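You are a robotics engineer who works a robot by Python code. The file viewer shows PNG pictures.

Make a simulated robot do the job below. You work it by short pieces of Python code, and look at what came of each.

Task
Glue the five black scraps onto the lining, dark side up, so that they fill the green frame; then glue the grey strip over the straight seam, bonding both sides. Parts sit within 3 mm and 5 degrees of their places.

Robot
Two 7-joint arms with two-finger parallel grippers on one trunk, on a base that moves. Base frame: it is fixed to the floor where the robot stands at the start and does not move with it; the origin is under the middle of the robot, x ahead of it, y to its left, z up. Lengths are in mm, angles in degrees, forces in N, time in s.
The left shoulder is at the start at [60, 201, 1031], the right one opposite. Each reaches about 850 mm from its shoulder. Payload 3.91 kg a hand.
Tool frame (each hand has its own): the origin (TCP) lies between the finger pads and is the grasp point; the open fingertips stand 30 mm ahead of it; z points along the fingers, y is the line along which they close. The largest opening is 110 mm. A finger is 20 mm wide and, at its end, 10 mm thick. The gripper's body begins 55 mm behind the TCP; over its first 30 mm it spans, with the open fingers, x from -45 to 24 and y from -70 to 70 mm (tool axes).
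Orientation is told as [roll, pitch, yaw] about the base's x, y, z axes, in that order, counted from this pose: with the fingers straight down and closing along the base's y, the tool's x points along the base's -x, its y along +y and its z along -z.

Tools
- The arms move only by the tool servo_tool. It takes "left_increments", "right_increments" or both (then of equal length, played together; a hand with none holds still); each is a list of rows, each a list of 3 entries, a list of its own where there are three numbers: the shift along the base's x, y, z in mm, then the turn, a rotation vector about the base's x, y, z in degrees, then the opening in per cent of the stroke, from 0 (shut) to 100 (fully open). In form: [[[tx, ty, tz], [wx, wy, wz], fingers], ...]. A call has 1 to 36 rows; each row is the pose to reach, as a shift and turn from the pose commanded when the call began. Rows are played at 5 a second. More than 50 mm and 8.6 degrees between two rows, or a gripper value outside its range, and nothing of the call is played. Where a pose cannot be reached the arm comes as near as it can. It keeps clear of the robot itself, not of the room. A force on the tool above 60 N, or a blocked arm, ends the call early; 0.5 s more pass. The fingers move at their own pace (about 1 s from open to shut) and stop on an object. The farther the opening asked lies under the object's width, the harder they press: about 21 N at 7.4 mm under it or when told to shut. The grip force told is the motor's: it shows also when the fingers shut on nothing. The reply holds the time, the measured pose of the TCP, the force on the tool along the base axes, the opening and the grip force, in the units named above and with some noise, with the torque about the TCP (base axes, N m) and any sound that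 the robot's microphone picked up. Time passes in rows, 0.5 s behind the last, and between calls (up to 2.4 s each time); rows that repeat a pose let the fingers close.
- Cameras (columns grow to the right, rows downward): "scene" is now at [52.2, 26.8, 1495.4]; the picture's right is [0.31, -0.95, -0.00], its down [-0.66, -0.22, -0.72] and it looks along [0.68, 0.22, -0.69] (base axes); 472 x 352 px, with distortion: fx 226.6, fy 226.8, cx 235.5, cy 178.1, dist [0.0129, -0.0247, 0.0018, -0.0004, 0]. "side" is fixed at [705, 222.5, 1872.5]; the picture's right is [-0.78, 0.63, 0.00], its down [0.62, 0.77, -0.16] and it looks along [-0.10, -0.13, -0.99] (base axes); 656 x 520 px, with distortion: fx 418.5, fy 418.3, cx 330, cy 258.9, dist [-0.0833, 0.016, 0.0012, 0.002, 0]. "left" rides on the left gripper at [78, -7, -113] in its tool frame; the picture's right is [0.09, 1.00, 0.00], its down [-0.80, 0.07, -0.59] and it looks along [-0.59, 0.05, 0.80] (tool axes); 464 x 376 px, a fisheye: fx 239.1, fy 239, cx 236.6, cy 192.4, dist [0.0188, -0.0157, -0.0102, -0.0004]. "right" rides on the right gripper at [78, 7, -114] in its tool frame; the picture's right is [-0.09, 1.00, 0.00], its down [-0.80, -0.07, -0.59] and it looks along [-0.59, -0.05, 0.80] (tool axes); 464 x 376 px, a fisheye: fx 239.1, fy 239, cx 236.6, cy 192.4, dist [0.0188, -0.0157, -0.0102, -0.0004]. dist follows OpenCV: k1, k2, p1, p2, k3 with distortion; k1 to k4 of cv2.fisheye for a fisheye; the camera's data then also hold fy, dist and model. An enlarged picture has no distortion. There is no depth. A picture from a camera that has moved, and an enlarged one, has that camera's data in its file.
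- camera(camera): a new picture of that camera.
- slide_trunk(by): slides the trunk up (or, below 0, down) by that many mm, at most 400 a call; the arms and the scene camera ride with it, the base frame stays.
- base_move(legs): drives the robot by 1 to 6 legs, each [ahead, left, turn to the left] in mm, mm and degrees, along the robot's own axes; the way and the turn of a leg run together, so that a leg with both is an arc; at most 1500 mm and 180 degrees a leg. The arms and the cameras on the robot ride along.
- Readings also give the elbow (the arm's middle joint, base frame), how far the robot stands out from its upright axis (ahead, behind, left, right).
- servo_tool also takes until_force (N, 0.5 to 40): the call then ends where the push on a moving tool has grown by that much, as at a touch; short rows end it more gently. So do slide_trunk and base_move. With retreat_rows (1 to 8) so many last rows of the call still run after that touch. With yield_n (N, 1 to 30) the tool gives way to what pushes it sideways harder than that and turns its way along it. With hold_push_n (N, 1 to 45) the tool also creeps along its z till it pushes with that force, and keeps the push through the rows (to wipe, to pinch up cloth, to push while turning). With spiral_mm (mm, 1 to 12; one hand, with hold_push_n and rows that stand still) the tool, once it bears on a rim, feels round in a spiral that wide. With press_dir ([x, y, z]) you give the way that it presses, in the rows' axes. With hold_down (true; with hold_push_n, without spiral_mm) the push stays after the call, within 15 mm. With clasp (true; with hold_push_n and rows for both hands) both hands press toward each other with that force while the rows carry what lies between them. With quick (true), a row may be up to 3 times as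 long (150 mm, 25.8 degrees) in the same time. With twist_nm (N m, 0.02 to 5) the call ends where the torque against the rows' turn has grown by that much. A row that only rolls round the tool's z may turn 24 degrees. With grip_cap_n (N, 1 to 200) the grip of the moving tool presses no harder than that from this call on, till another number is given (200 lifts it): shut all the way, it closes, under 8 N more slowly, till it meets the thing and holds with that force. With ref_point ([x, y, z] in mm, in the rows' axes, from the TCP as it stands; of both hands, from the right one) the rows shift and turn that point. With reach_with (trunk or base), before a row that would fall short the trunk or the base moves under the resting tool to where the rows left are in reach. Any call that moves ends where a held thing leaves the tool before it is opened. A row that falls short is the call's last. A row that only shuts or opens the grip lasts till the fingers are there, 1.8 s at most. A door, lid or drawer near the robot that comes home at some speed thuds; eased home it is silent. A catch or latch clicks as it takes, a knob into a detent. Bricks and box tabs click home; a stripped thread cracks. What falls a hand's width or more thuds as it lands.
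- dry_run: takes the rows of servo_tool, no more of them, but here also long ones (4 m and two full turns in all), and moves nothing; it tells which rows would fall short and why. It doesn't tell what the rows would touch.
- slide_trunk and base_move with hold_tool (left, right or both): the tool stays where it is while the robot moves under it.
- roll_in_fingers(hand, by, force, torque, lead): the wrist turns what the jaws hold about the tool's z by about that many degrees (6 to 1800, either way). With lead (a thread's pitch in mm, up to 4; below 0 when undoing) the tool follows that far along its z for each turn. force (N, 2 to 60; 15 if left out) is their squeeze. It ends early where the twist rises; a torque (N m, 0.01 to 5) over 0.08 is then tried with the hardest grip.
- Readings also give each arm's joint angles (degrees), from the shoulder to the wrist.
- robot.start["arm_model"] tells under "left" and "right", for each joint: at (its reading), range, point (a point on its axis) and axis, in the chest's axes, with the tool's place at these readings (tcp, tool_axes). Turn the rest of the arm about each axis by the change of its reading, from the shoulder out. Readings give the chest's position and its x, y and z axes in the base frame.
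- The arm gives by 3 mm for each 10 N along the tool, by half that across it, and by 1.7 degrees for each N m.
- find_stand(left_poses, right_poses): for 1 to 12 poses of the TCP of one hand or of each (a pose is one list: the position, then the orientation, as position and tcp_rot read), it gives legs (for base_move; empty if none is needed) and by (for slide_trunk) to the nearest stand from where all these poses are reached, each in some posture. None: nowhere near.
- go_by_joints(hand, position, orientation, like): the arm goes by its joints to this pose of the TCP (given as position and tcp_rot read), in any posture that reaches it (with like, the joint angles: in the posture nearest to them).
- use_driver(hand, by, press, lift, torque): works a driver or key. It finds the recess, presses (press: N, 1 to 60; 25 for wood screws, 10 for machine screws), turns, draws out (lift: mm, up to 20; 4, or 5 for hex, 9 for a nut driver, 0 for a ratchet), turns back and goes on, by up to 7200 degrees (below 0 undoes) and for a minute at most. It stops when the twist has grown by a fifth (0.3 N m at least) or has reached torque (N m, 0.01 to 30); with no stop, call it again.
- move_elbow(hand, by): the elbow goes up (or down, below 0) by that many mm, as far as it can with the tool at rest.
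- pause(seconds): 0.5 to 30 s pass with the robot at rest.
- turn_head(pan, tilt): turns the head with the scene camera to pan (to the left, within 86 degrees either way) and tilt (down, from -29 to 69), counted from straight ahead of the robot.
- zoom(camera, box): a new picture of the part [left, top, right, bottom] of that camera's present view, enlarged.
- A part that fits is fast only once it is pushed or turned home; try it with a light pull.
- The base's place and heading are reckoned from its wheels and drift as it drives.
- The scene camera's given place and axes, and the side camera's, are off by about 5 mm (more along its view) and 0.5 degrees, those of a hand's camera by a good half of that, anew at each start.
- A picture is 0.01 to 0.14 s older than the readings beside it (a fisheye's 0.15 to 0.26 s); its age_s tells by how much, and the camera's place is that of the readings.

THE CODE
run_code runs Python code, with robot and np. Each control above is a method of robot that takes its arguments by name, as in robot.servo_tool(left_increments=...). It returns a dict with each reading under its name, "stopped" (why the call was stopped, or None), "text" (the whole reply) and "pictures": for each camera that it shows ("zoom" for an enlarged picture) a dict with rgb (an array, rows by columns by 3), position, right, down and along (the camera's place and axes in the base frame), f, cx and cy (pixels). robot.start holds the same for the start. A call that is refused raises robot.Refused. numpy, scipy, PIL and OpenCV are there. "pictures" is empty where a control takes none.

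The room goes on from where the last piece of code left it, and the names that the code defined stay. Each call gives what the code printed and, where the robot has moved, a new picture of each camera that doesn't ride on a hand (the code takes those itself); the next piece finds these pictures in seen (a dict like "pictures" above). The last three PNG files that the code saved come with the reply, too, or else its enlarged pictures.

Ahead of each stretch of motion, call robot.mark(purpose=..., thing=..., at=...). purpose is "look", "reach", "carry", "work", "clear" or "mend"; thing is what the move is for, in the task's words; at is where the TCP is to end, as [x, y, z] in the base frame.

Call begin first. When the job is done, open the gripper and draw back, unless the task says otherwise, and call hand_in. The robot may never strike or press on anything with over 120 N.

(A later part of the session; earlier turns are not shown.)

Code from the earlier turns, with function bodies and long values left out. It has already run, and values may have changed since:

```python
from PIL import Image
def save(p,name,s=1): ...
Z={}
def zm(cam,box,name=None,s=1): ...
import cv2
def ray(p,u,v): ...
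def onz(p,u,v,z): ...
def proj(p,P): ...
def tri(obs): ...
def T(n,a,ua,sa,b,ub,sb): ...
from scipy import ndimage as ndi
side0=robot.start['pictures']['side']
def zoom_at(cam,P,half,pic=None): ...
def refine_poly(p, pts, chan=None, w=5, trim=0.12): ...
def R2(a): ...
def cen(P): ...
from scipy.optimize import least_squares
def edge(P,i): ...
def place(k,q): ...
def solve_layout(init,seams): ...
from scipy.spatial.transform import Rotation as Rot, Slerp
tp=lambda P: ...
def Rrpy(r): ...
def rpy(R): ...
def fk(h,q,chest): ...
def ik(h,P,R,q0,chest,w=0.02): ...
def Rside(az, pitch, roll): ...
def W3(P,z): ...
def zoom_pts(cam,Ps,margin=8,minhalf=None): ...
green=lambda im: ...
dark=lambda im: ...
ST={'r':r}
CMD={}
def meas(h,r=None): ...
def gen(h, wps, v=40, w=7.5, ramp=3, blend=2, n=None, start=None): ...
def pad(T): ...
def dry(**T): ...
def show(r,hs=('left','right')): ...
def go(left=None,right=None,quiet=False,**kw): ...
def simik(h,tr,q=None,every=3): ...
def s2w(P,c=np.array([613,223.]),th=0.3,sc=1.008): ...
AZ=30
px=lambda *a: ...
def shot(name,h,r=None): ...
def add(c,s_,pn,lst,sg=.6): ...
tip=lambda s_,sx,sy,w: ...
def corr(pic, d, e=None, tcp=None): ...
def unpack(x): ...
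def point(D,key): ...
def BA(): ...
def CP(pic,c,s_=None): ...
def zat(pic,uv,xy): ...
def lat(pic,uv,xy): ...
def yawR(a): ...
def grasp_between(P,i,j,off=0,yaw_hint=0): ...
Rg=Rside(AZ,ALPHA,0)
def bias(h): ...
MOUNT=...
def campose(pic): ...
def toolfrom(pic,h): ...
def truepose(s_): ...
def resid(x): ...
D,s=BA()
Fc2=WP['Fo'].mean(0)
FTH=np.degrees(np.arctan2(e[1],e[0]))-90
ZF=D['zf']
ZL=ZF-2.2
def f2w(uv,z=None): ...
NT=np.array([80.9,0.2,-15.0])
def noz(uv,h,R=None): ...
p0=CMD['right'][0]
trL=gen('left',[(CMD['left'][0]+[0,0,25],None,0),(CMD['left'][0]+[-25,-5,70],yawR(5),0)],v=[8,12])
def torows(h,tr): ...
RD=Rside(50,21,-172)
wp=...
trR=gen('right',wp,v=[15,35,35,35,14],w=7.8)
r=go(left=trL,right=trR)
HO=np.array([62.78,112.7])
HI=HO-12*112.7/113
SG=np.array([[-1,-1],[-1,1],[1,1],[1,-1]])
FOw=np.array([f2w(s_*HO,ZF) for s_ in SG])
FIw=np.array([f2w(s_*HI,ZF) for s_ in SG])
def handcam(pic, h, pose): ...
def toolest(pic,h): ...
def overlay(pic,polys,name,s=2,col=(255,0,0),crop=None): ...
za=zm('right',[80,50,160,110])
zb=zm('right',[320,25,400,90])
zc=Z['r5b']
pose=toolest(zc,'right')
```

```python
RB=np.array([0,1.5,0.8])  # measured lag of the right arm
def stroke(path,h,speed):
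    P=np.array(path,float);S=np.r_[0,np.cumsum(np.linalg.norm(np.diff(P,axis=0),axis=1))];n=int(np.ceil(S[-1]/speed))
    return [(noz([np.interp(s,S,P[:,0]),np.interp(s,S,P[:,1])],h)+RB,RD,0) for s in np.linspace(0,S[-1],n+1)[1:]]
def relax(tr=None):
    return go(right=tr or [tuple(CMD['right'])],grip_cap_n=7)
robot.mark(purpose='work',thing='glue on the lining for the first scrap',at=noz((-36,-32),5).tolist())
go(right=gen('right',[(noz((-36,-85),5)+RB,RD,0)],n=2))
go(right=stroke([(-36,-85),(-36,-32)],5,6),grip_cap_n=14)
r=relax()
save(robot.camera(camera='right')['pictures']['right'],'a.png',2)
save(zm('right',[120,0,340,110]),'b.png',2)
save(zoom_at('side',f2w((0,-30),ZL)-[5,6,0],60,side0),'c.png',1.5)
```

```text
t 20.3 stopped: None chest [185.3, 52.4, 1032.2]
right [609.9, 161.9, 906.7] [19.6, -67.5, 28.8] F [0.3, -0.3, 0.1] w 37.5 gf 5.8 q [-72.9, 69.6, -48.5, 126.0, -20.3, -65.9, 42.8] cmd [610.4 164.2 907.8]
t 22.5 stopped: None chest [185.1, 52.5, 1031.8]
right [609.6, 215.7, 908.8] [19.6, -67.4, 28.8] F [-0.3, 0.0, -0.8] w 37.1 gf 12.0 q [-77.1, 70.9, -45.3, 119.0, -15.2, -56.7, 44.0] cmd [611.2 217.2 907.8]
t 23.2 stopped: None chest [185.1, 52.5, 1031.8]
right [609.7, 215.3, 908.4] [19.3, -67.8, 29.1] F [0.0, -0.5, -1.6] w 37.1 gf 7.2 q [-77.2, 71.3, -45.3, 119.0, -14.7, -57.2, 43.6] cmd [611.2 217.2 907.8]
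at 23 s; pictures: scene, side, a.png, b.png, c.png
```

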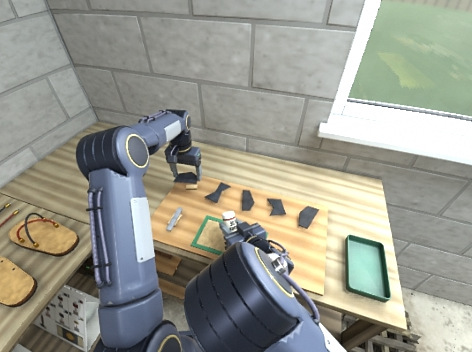

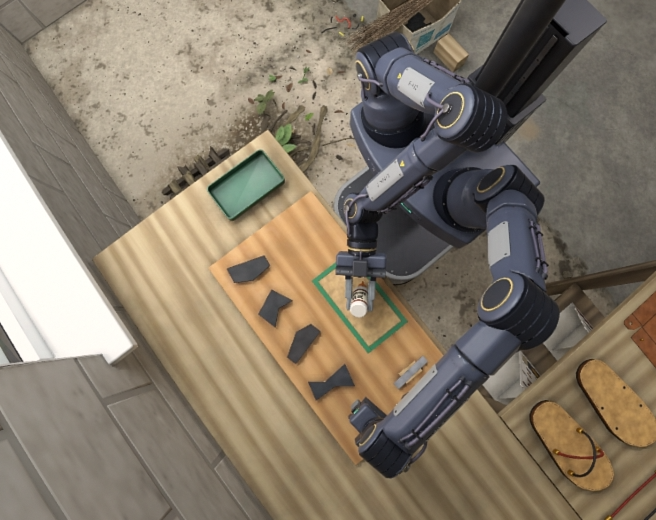

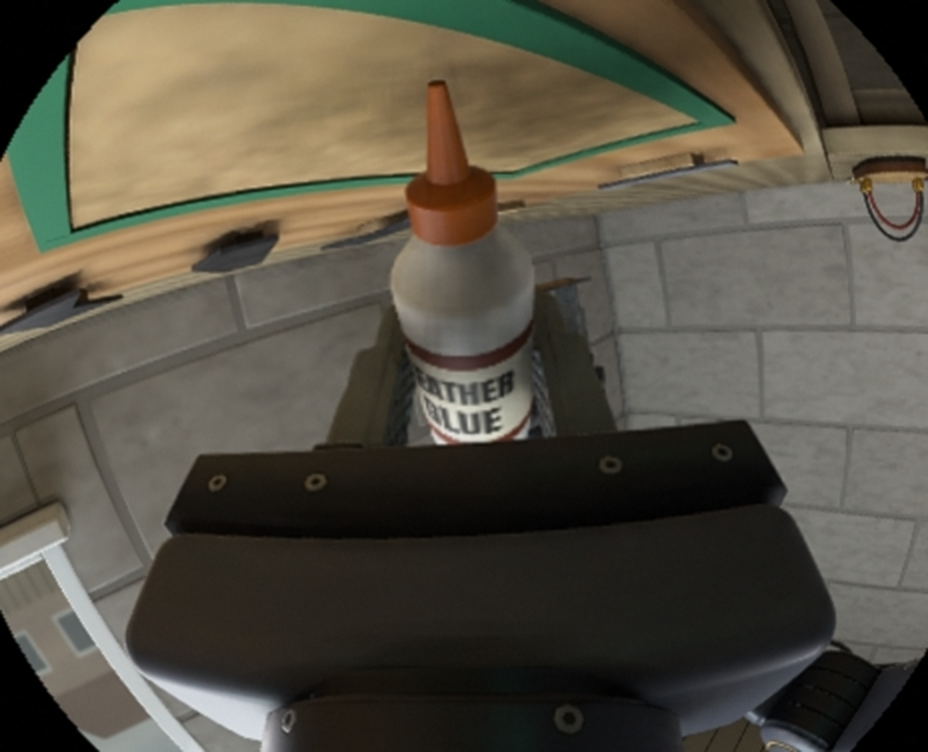

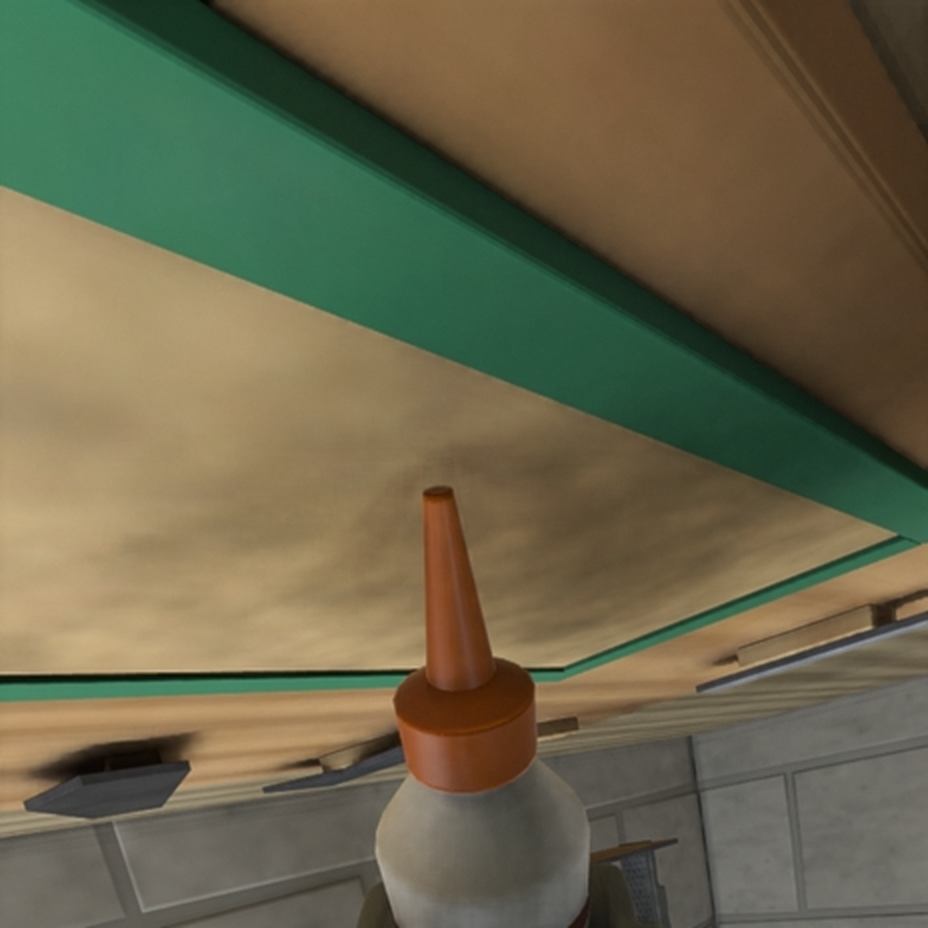

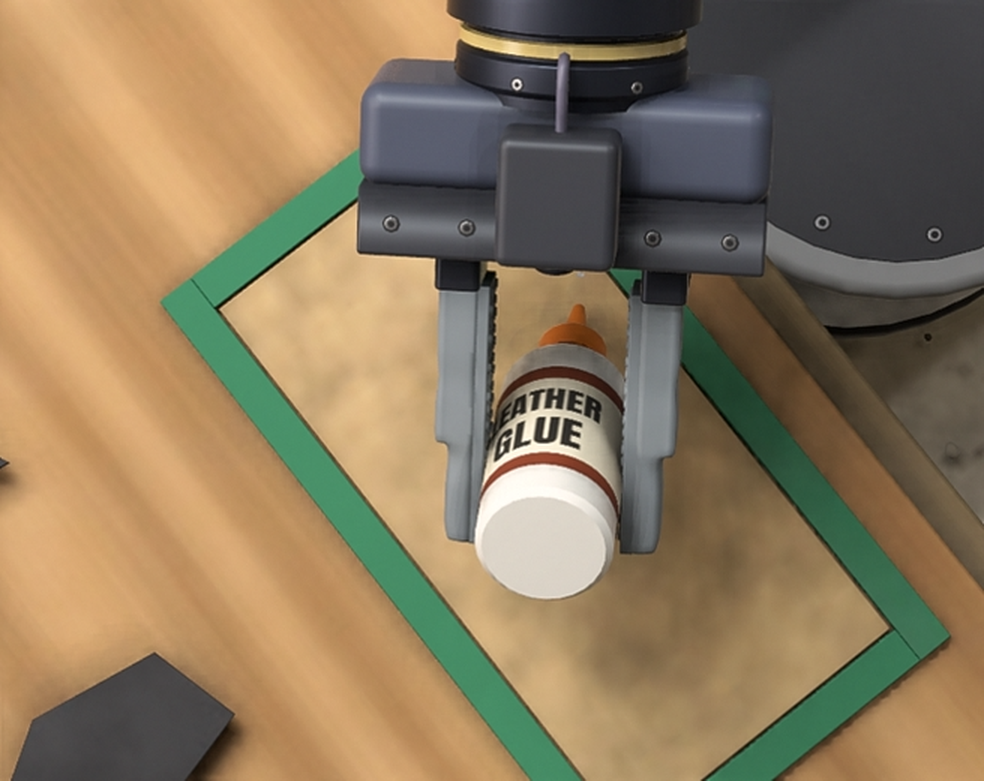

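```python
go(right=stroke([(-36,-32),(-17,-37),(-10,-60)],4.5,5),grip_cap_n=200)
r=relax()
save(robot.camera(camera='right')['pictures']['right'],'a.png',2)
save(zm('right',[120,0,340,110]),'b.png',2)
save(zoom_at('side',f2w((0,-30),ZL)-[5,6,0],60,side0),'c.png',1.5)
```

```text
t 25.3 stopped: None chest [185.3, 52.4, 1032.4]
right [635.9, 187.3, 907.2] [19.2, -67.7, 29.2] F [0.7, -0.4, -0.4] w 36.9 gf 19.6 q [-71.5, 70.8, -47.6, 118.8, -20.5, -60.8, 44.2] cmd [636.8 188.8 907.3]
t 26.1 stopped: None chest [185.3, 52.4, 1032.3]
right [636.1, 187.7, 906.9] [19.7, -67.6, 28.7] F [0.1, -0.1, -0.3] w 37.4 gf 6.8 q [-71.4, 70.8, -47.4, 118.7, -20.6, -60.7, 44.4] cmd [636.8 188.8 907.3]
at 26 s; pictures: scene, side, a.png, b.png, c.png
```

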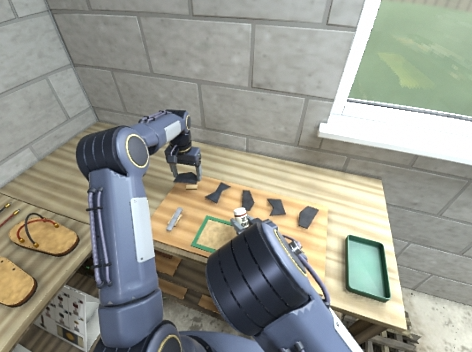

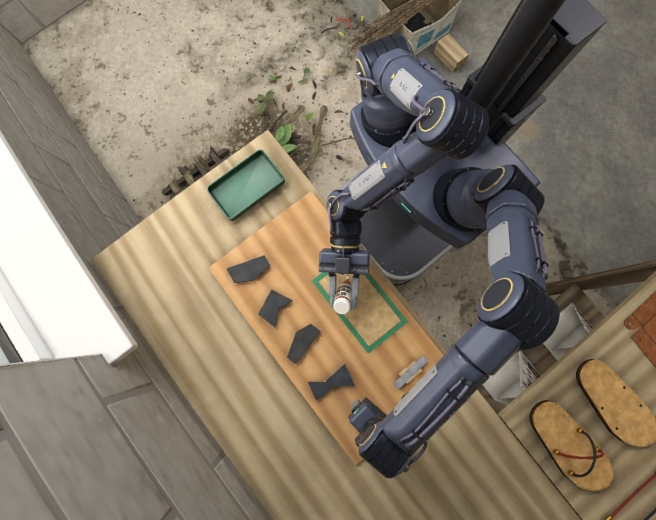

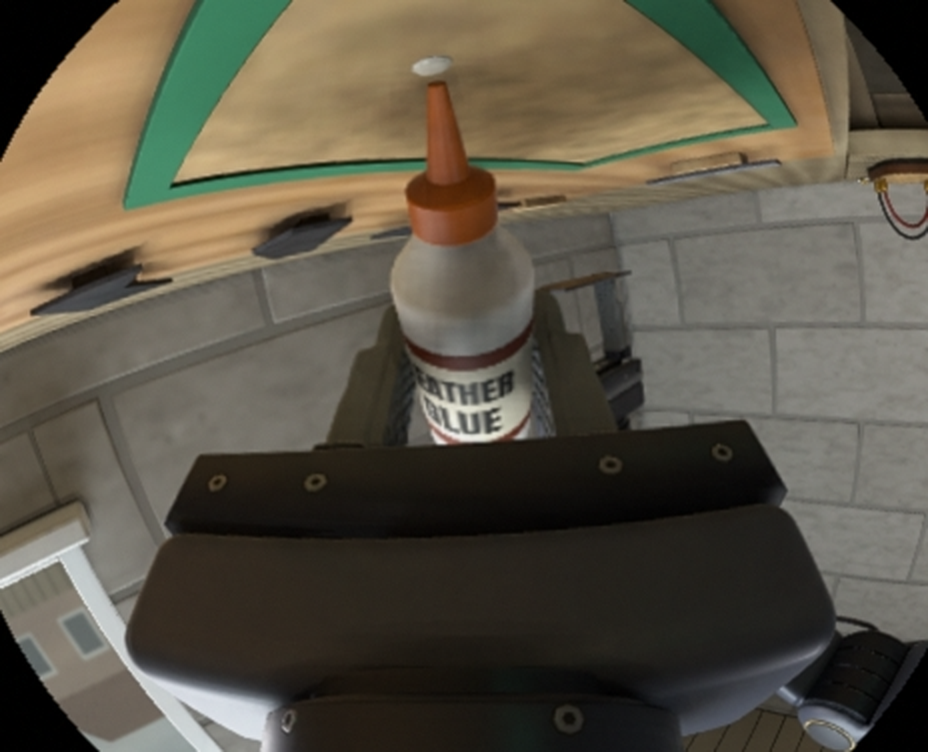

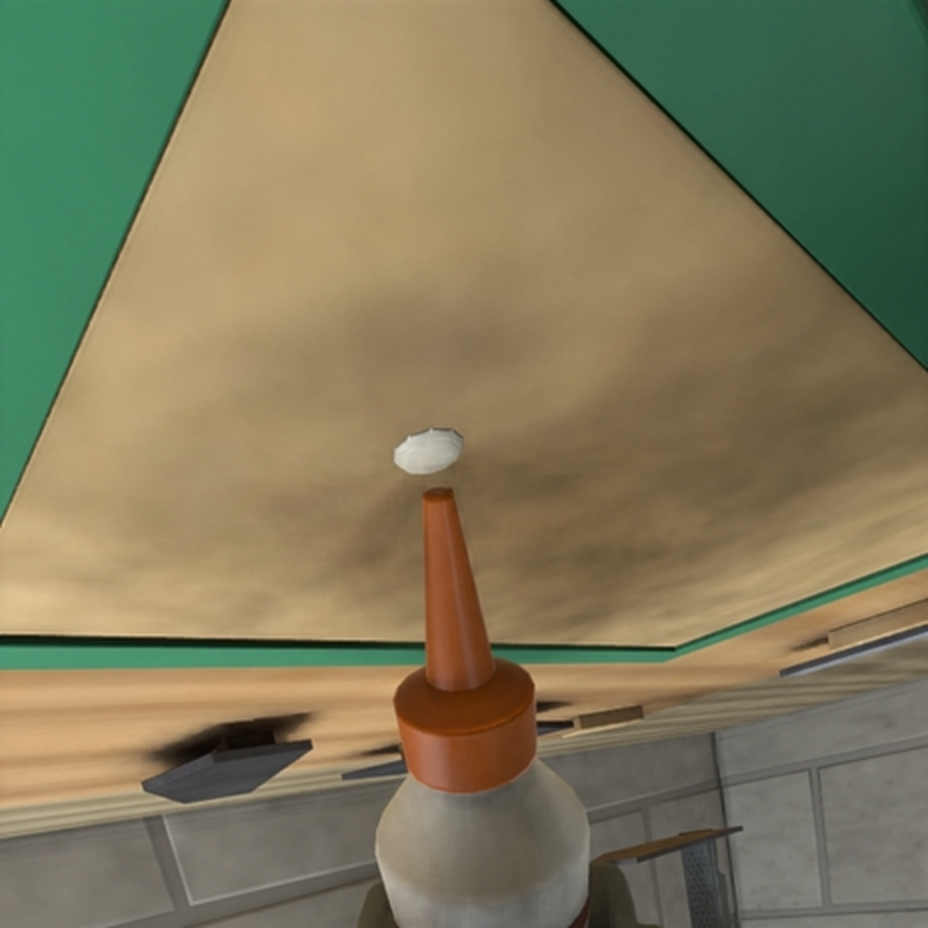

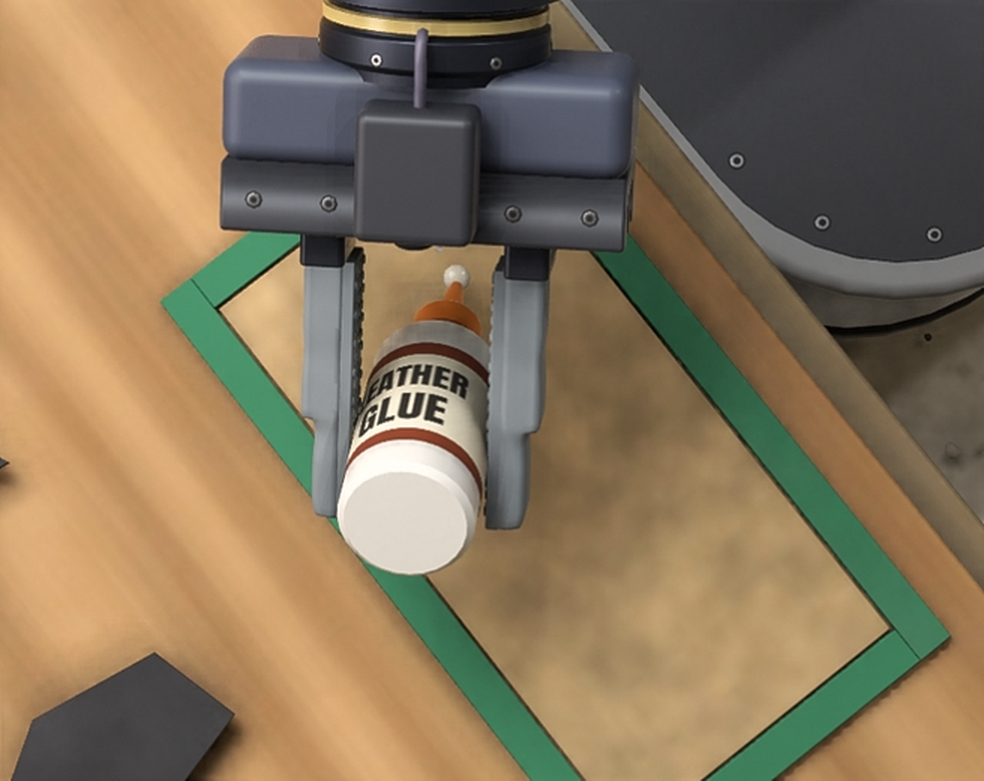

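```python
tr=gen('right',[(noz((-34,-80),4.5)+RB,RD,0)],n=3)
ims=[]
go(right=tr,grip_cap_n=200);ims.append(zm('right',[150,0,300,90])['rgb'])
def nwhite(im):
    a=im.astype(int);m=(a.min(2)>150)&(a.max(2)-a.min(2)<35);m[int(a.shape[0]*.62):]=0;return int(m.sum())
print(nwhite(ims[-1]))
go(right=[tr[-1]]*2);ims.append(zm('right',[150,0,300,90])['rgb']);print(nwhite(ims[-1]))
r=relax();ims.append(zm('right',[150,0,300,90])['rgb']);print(nwhite(ims[-1]))
save(np.hstack(ims),'a.png',1.2)
save(robot.camera(camera='right')['pictures']['right'],'b.png',2)
save(zoom_at('side',f2w((0,-30),ZL)-[5,6,0],60,side0),'c.png',1.5)
```

```text
t 27.1 stopped: None chest [185.2, 51.6, 1031.7]
right [611.0, 167.1, 908.3] [19.6, -67.6, 28.7] F [0.8, -0.1, -0.7] w 36.8 gf 20.5 q [-73.1, 69.7, -48.2, 125.2, -19.8, -65.1, 42.9] cmd [612.5 169.2 907.3]
0
t 27.6 stopped: None chest [185.2, 51.6, 1031.7]
right [610.6, 167.1, 908.3] [19.6, -67.5, 28.7] F [0.2, -0.4, -1.3] w 36.8 gf 20.0 q [-73.1, 69.7, -48.1, 125.2, -19.8, -65.1, 42.9] cmd [612.5 169.2 907.3]
0
t 28.2 stopped: None chest [185.2, 51.6, 1031.7]
right [611.1, 166.8, 908.3] [19.5, -67.3, 28.8] F [0.2, -0.8, -1.2] w 37.6 gf 6.5 q [-73.1, 69.6, -48.2, 125.2, -20.0, -65.0, 42.9] cmd [612.5 169.2 907.3]
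0
at 28 s; pictures: scene, side, a.png, b.png, c.png
```

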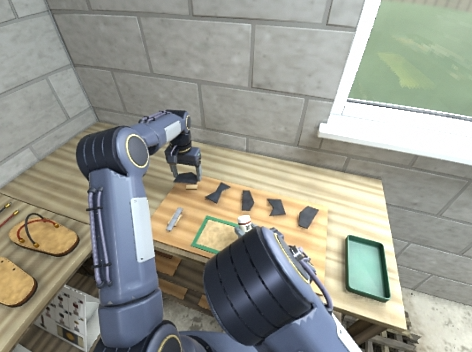

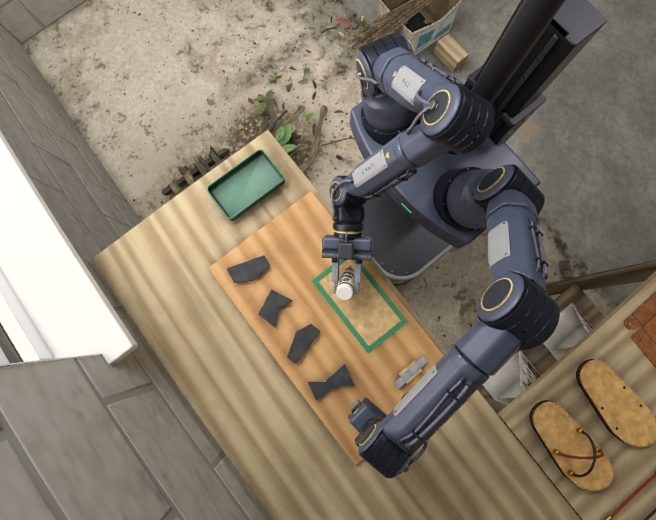

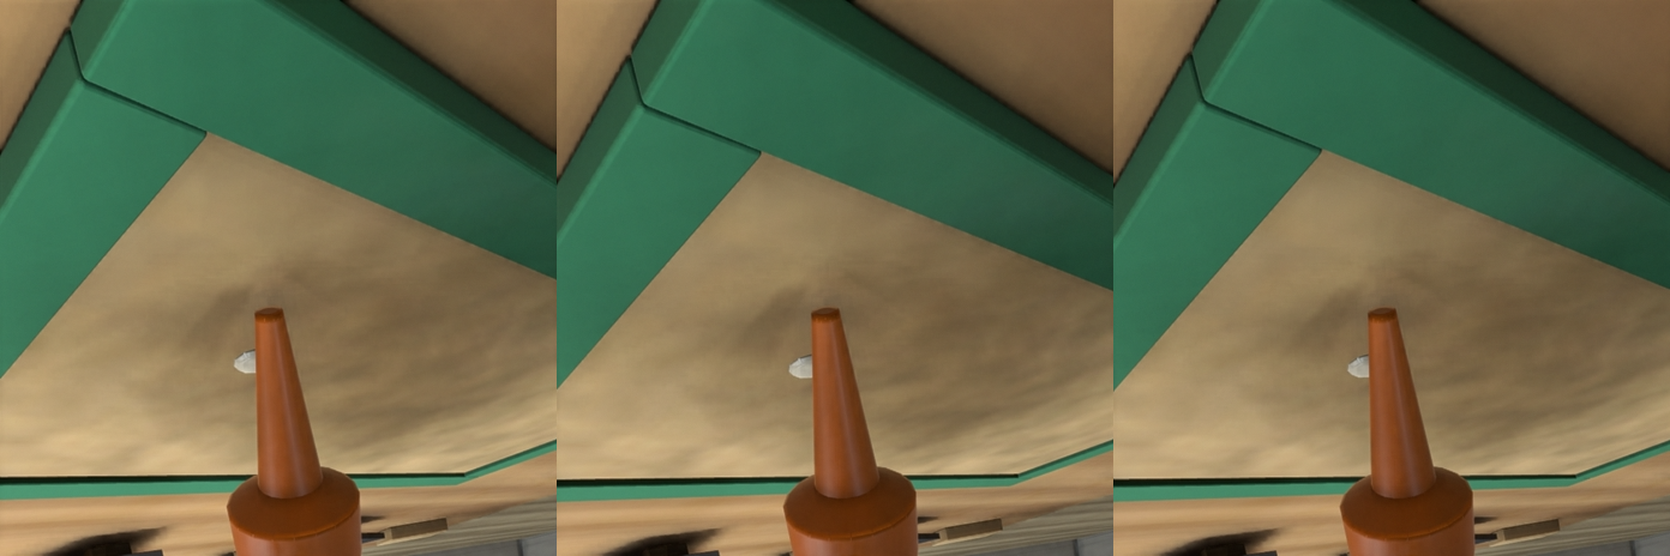

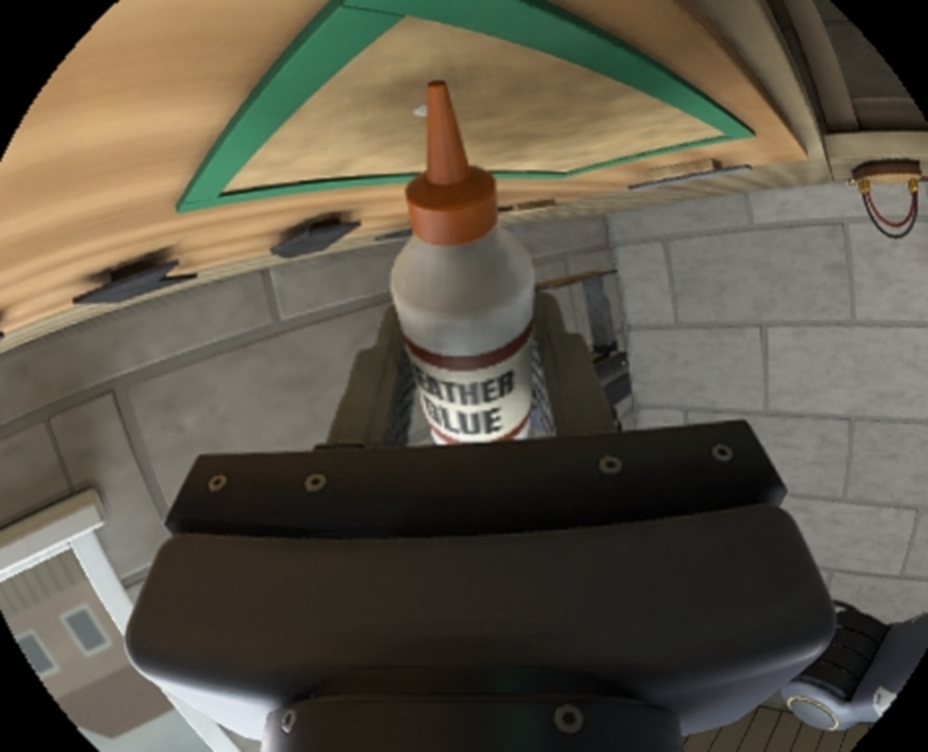

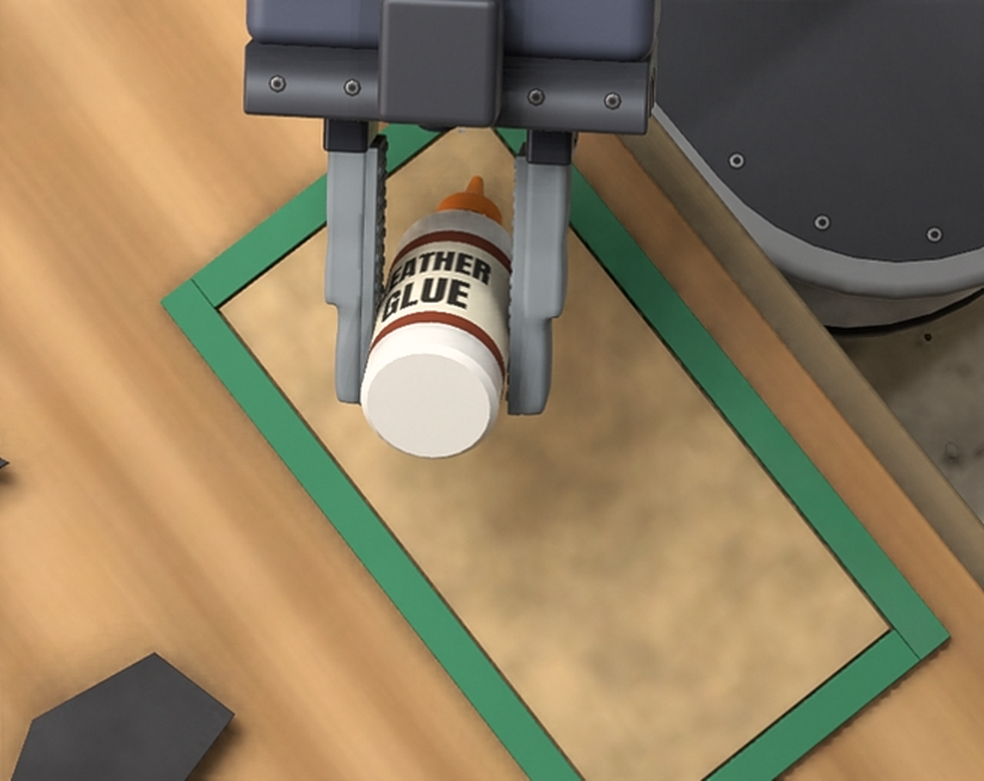

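```python
def tipview(): return zm('right',[178,10,258,70])['rgb']
def nwhite(im,box=(150,60,310,235)):
    a=im[box[1]:box[3],box[0]:box[2]].astype(float);m=(a.max(2)>100)&((a.max(2)-a.min(2))/(a.max(2)+1)<.2);return int(m.sum())
ims=[tipview()];n0=nwhite(ims[0]);print(n0)
t0=ST['r']['clock']
r=go(right=[tuple(CMD['right'])],grip_cap_n=200,quiet=True)
for i in range(8):
    ims.append(tipview());n=nwhite(ims[-1]);print(round(r['clock']-t0,1),n,r['right_finger_force'])
    if n>n0+300: break
    r=robot.pause(seconds=0.5)
r=relax();ims.append(tipview())
save(np.hstack(ims[-4:]),'a.png',1)
```

```text
0
0.6 0 20.9
1.1 0 20.5
1.6 0 20.3
2.1 0 20.1
2.7 0 20.9
3.2 0 19.8
3.7 0 19.9
4.2 0 20.6
t 33.4 stopped: None chest [185.2, 51.6, 1031.7]
right [610.0, 166.0, 907.7] [19.3, -67.7, 29.2] F [0.3, -0.5, -1.8] w 37.5 gf 7.5 q [-73.1, 70.0, -48.0, 125.3, -19.4, -65.4, 42.5] cmd [612.5 169.2 907.3]
at 33 s; pictures: scene, side, a.png
```

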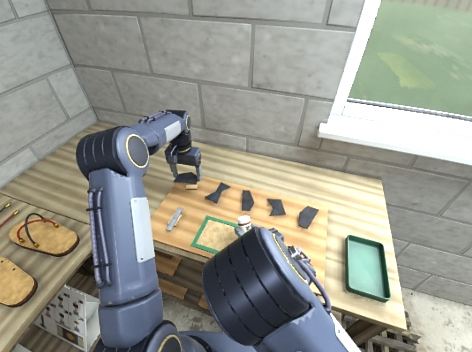

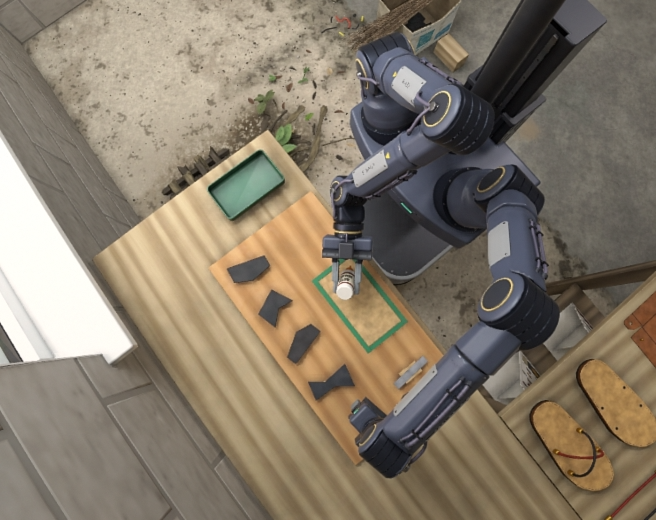

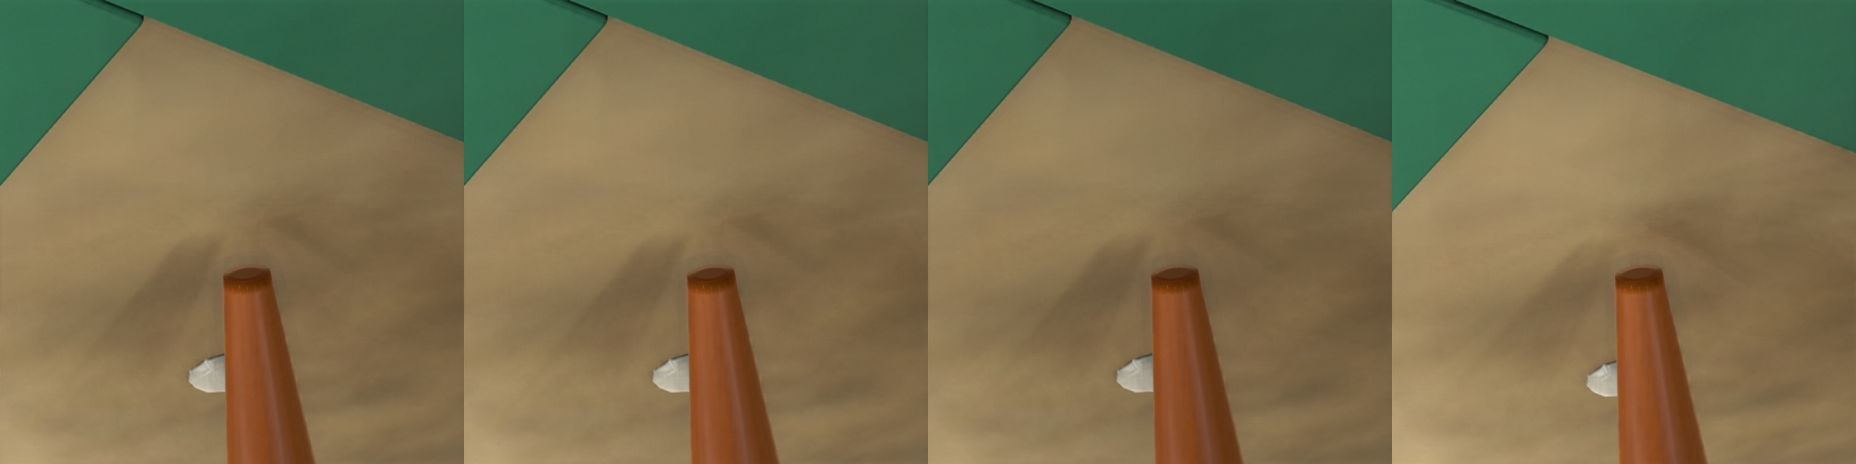

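```python
def edge_pts(pic,a,b,chan,w=6,step=4,sign=0,mask=None,trim=2.5):
    # image points on the strongest gradient near the projected 3D edge a-b
    L=np.linalg.norm(b-a);t=(b-a)/L;ss=np.arange(trim,L-trim,.25);X=a+ss[:,None]*t
    ok=(X-pic['position'])@pic['along']>15;X=X[ok]
    if len(X)<3: return []
    uv=proj(pic,X);H,W=pic['rgb'].shape[:2];m=(uv[:,0]>w+2)&(uv[:,0]<W-w-3)&(uv[:,1]>w+2)&(uv[:,1]<H-w-3)
    if m.sum()<3: return []
    X=X[m];uv=uv[m];d=uv[-1]-uv[0];l=np.linalg.norm(d)
    if l<6: return []
    d/=l;n=np.array([-d[1],d[0]]);s=(uv-uv[0])@d;idx=np.unique(np.searchsorted(s,np.arange(0,l,step)).clip(0,len(s)-1))
    g=chan(pic['rgb'].astype(float));o=np.arange(-w,w+.01,.25);out=[]
    for i in idx:
        if mask is not None and not mask(X[i]): continue
        pr=np.mean([ndi.map_coordinates(g,[(uv[i]+k*d+o[:,None]*n)[:,1],(uv[i]+k*d+o[:,None]*n)[:,0]],order=1) for k in (-1,0,1)],0)
        dd=ndi.gaussian_filter1d(pr,2.5,order=1,mode='nearest');dd=np.abs(dd) if sign==0 else sign*dd
        k=np.argmax(dd)
        if 1<k<len(o)-2: out.append((X[i],uv[i]+o[k]*n,n,dd[k]*4))
    return out
def fit_right(pics,pose,w=14):
    # tool pose of the right hand from the frame's occluding edges (near inner, far outer)
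    p0,R0_=pose;x=np.zeros(6)
    mk=lambda x:(p0+x[:3],Rot.from_rotvec(x[3:],degrees=True).as_matrix()@R0_)
    E=[(FIw[0],FIw[1]),(FIw[3],FIw[0]),(FOw[1],FOw[2]),(FOw[2],FOw[3])]
    for ww in (w,5,3):
        M=[]
        for pic in pics:
            q=handcam(pic,'right',mk(x));e=[m for a,b in E for m in edge_pts(q,a,b,green,w=ww,step=8) if m[3]>.02]
            if e: M.append((pic,np.array([m[0] for m in e]),np.array([m[1] for m in e]),np.array([m[2] for m in e])))
        f=lambda x:np.concatenate([((proj(handcam(pic,'right',mk(x)),X)-uv)*n).sum(1) for pic,X,uv,n in M]+[x/[1,1,1,.3,.3,.3]])
        s=least_squares(f,x,loss='cauchy',f_scale=1);x=s.x
    return mk(x),np.median(np.abs(s.fun)),len(s.fun)
def nozzle_now(save_=False):
    pics=[zm('right',b) for b in ([70,0,200,120],[170,0,290,100],[280,0,400,100])]
    pose,e,n=fit_right(pics,toolest(pics[0],'right'));tipw=pose[0]+pose[1]@NT
    uv=(tipw[:2]-Fc2)@R2(FTH);print('nozzle uv',uv,'height over frame top',round(tipw[2]-ZF,2),'tcp',pose[0],'res',round(e,2),n)
    if save_:
        for pic,nm in zip(pics,'abc'): overlay(handcam(pic,'right',pose),[FOw,FIw],nm+'.png',1.5)
    return pose,uv,tipw[2]-ZF
pose,uv,hh=nozzle_now(True)
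# height of the nozzle at the first drop, if the drop lay straight under it
q=handcam(zm('right',[120,0,340,110]),'right',pose);tipw=pose[0]+pose[1]@NT
print(proj(q,[tipw-[0,0,h] for h in (0,2,3,4,5,6)])*2)
```

```text
nozzle uv [-35.5 -81.7] height over frame top 2.54 tcp [610.7 166.1 906.8] res 0.24 237
[[438.5 494.5]
 [434.6 475.2]
 [432.7 465.5]
 [430.7 455.7]
 [428.7 445.8]
 [426.7 435.9]]
at 33 s; pictures: a.png, b.png, c.png
```

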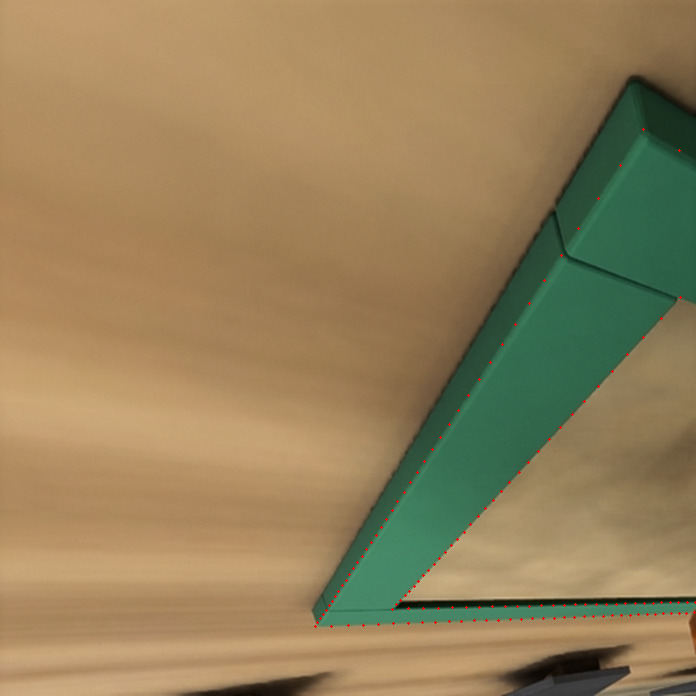

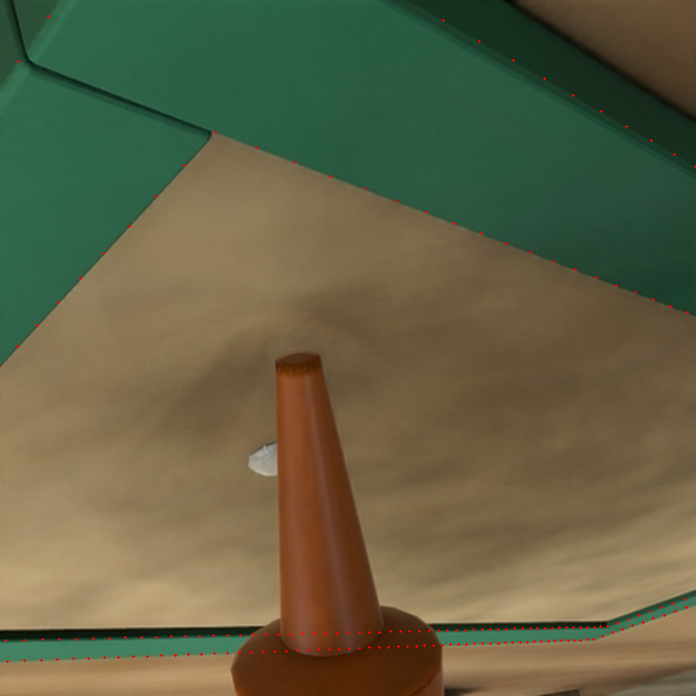

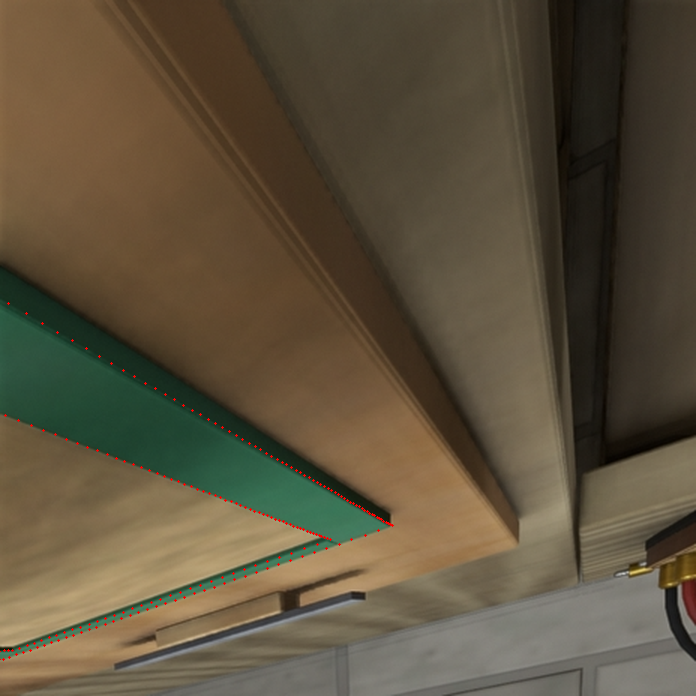

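```python
ims=[];t0=ST['r']['clock']
r=go(right=[(CMD['right'][0]+[0,0,-2.0],RD,0)],grip_cap_n=200)
for i in range(4):
    ims.append(tipview());n=nwhite(ims[-1],(150,60,330,275));print(round(r['clock']-t0,1),n,r['right_finger_force'])
    if n>300: break
    r=robot.pause(seconds=0.5)
r=relax();ims.append(tipview())
save(np.hstack(ims[-4:]),'a.png',1)
pose,uv,hh=nozzle_now()
```

```text
t 34.1 stopped: None chest [185.2, 51.6, 1031.7]
right [612.4, 166.6, 906.6] [20.4, -67.8, 28.0] F [-0.5, 0.0, -0.9] w 37.1 gf 20.1 q [-72.6, 70.2, -47.8, 125.1, -19.4, -65.8, 42.7] cmd [612.5 169.2 905.3]
0.7 5111 20.1
t 34.7 stopped: None chest [185.2, 51.6, 1031.7]
right [611.6, 168.4, 907.8] [20.4, -67.7, 28.0] F [0.7, 1.3, -1.3] w 37.1 gf 7.2 q [-72.6, 70.1, -47.8, 125.0, -19.5, -65.6, 42.7] cmd [612.5 169.2 905.3]
nozzle uv [-34.6 -80.6] height over frame top 1.47 tcp [611.9 166.8 905.7] res 0.23 241
at 35 s; pictures: scene, side, a.png
```

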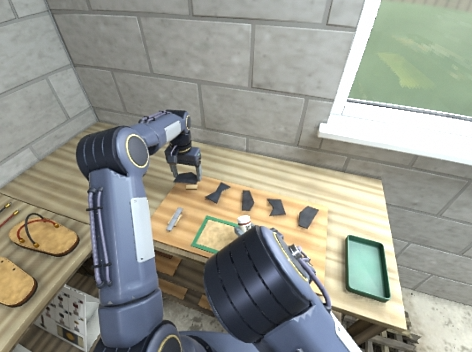

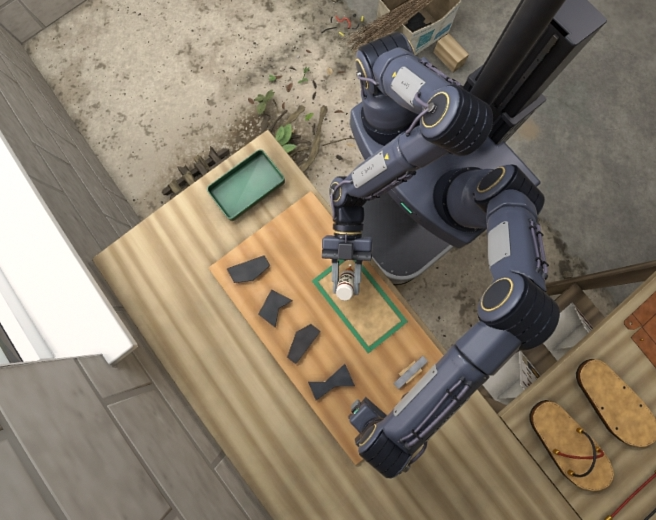

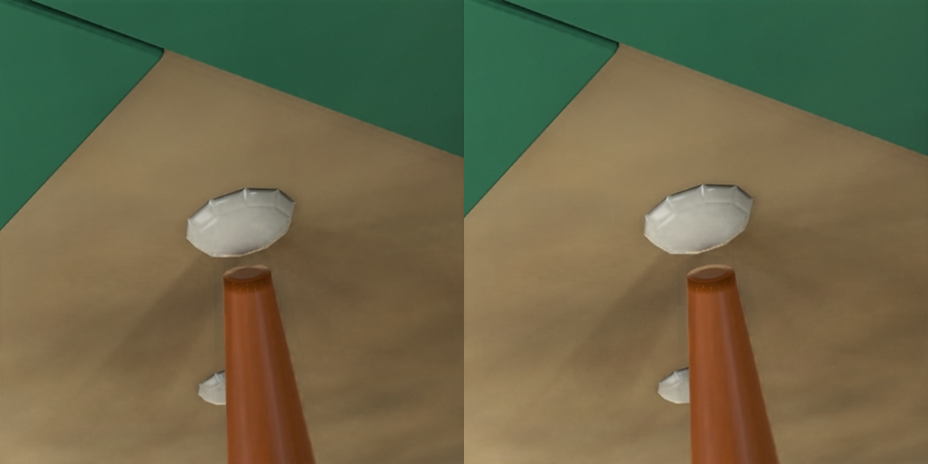

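```python
RB=np.array([0.5,2.0,-0.2])
go(right=stroke([(-34,-80),(-35,-31)],3,6),grip_cap_n=200)
r=relax()
save(robot.camera(camera='right')['pictures']['right'],'a.png',2)
save(zm('right',[100,0,340,110]),'b.png',2)
pose,uv,hh=nozzle_now()
```

```text
t 36.8 stopped: None chest [185.0, 51.4, 1031.2]
right [612.1, 218.9, 905.1] [20.1, -67.6, 28.3] F [0.1, 0.3, -0.7] w 36.7 gf 20.9 q [-76.7, 71.5, -44.7, 118.6, -14.5, -57.2, 43.5] cmd [612.7 218.7 904.8]
t 37.3 stopped: None chest [185.1, 51.3, 1031.2]
right [612.4, 218.4, 905.0] [20.0, -67.5, 28.4] F [0.5, -0.2, -1.0] w 37.0 gf 7.2 q [-76.6, 71.4, -44.8, 118.6, -14.7, -57.1, 43.5] cmd [612.7 218.7 904.8]
nozzle uv [-36.1 -31. ] height over frame top 0.58 tcp [611.5 216.6 904.6] res 0.22 284
at 37 s; pictures: scene, side, a.png, b.png
```

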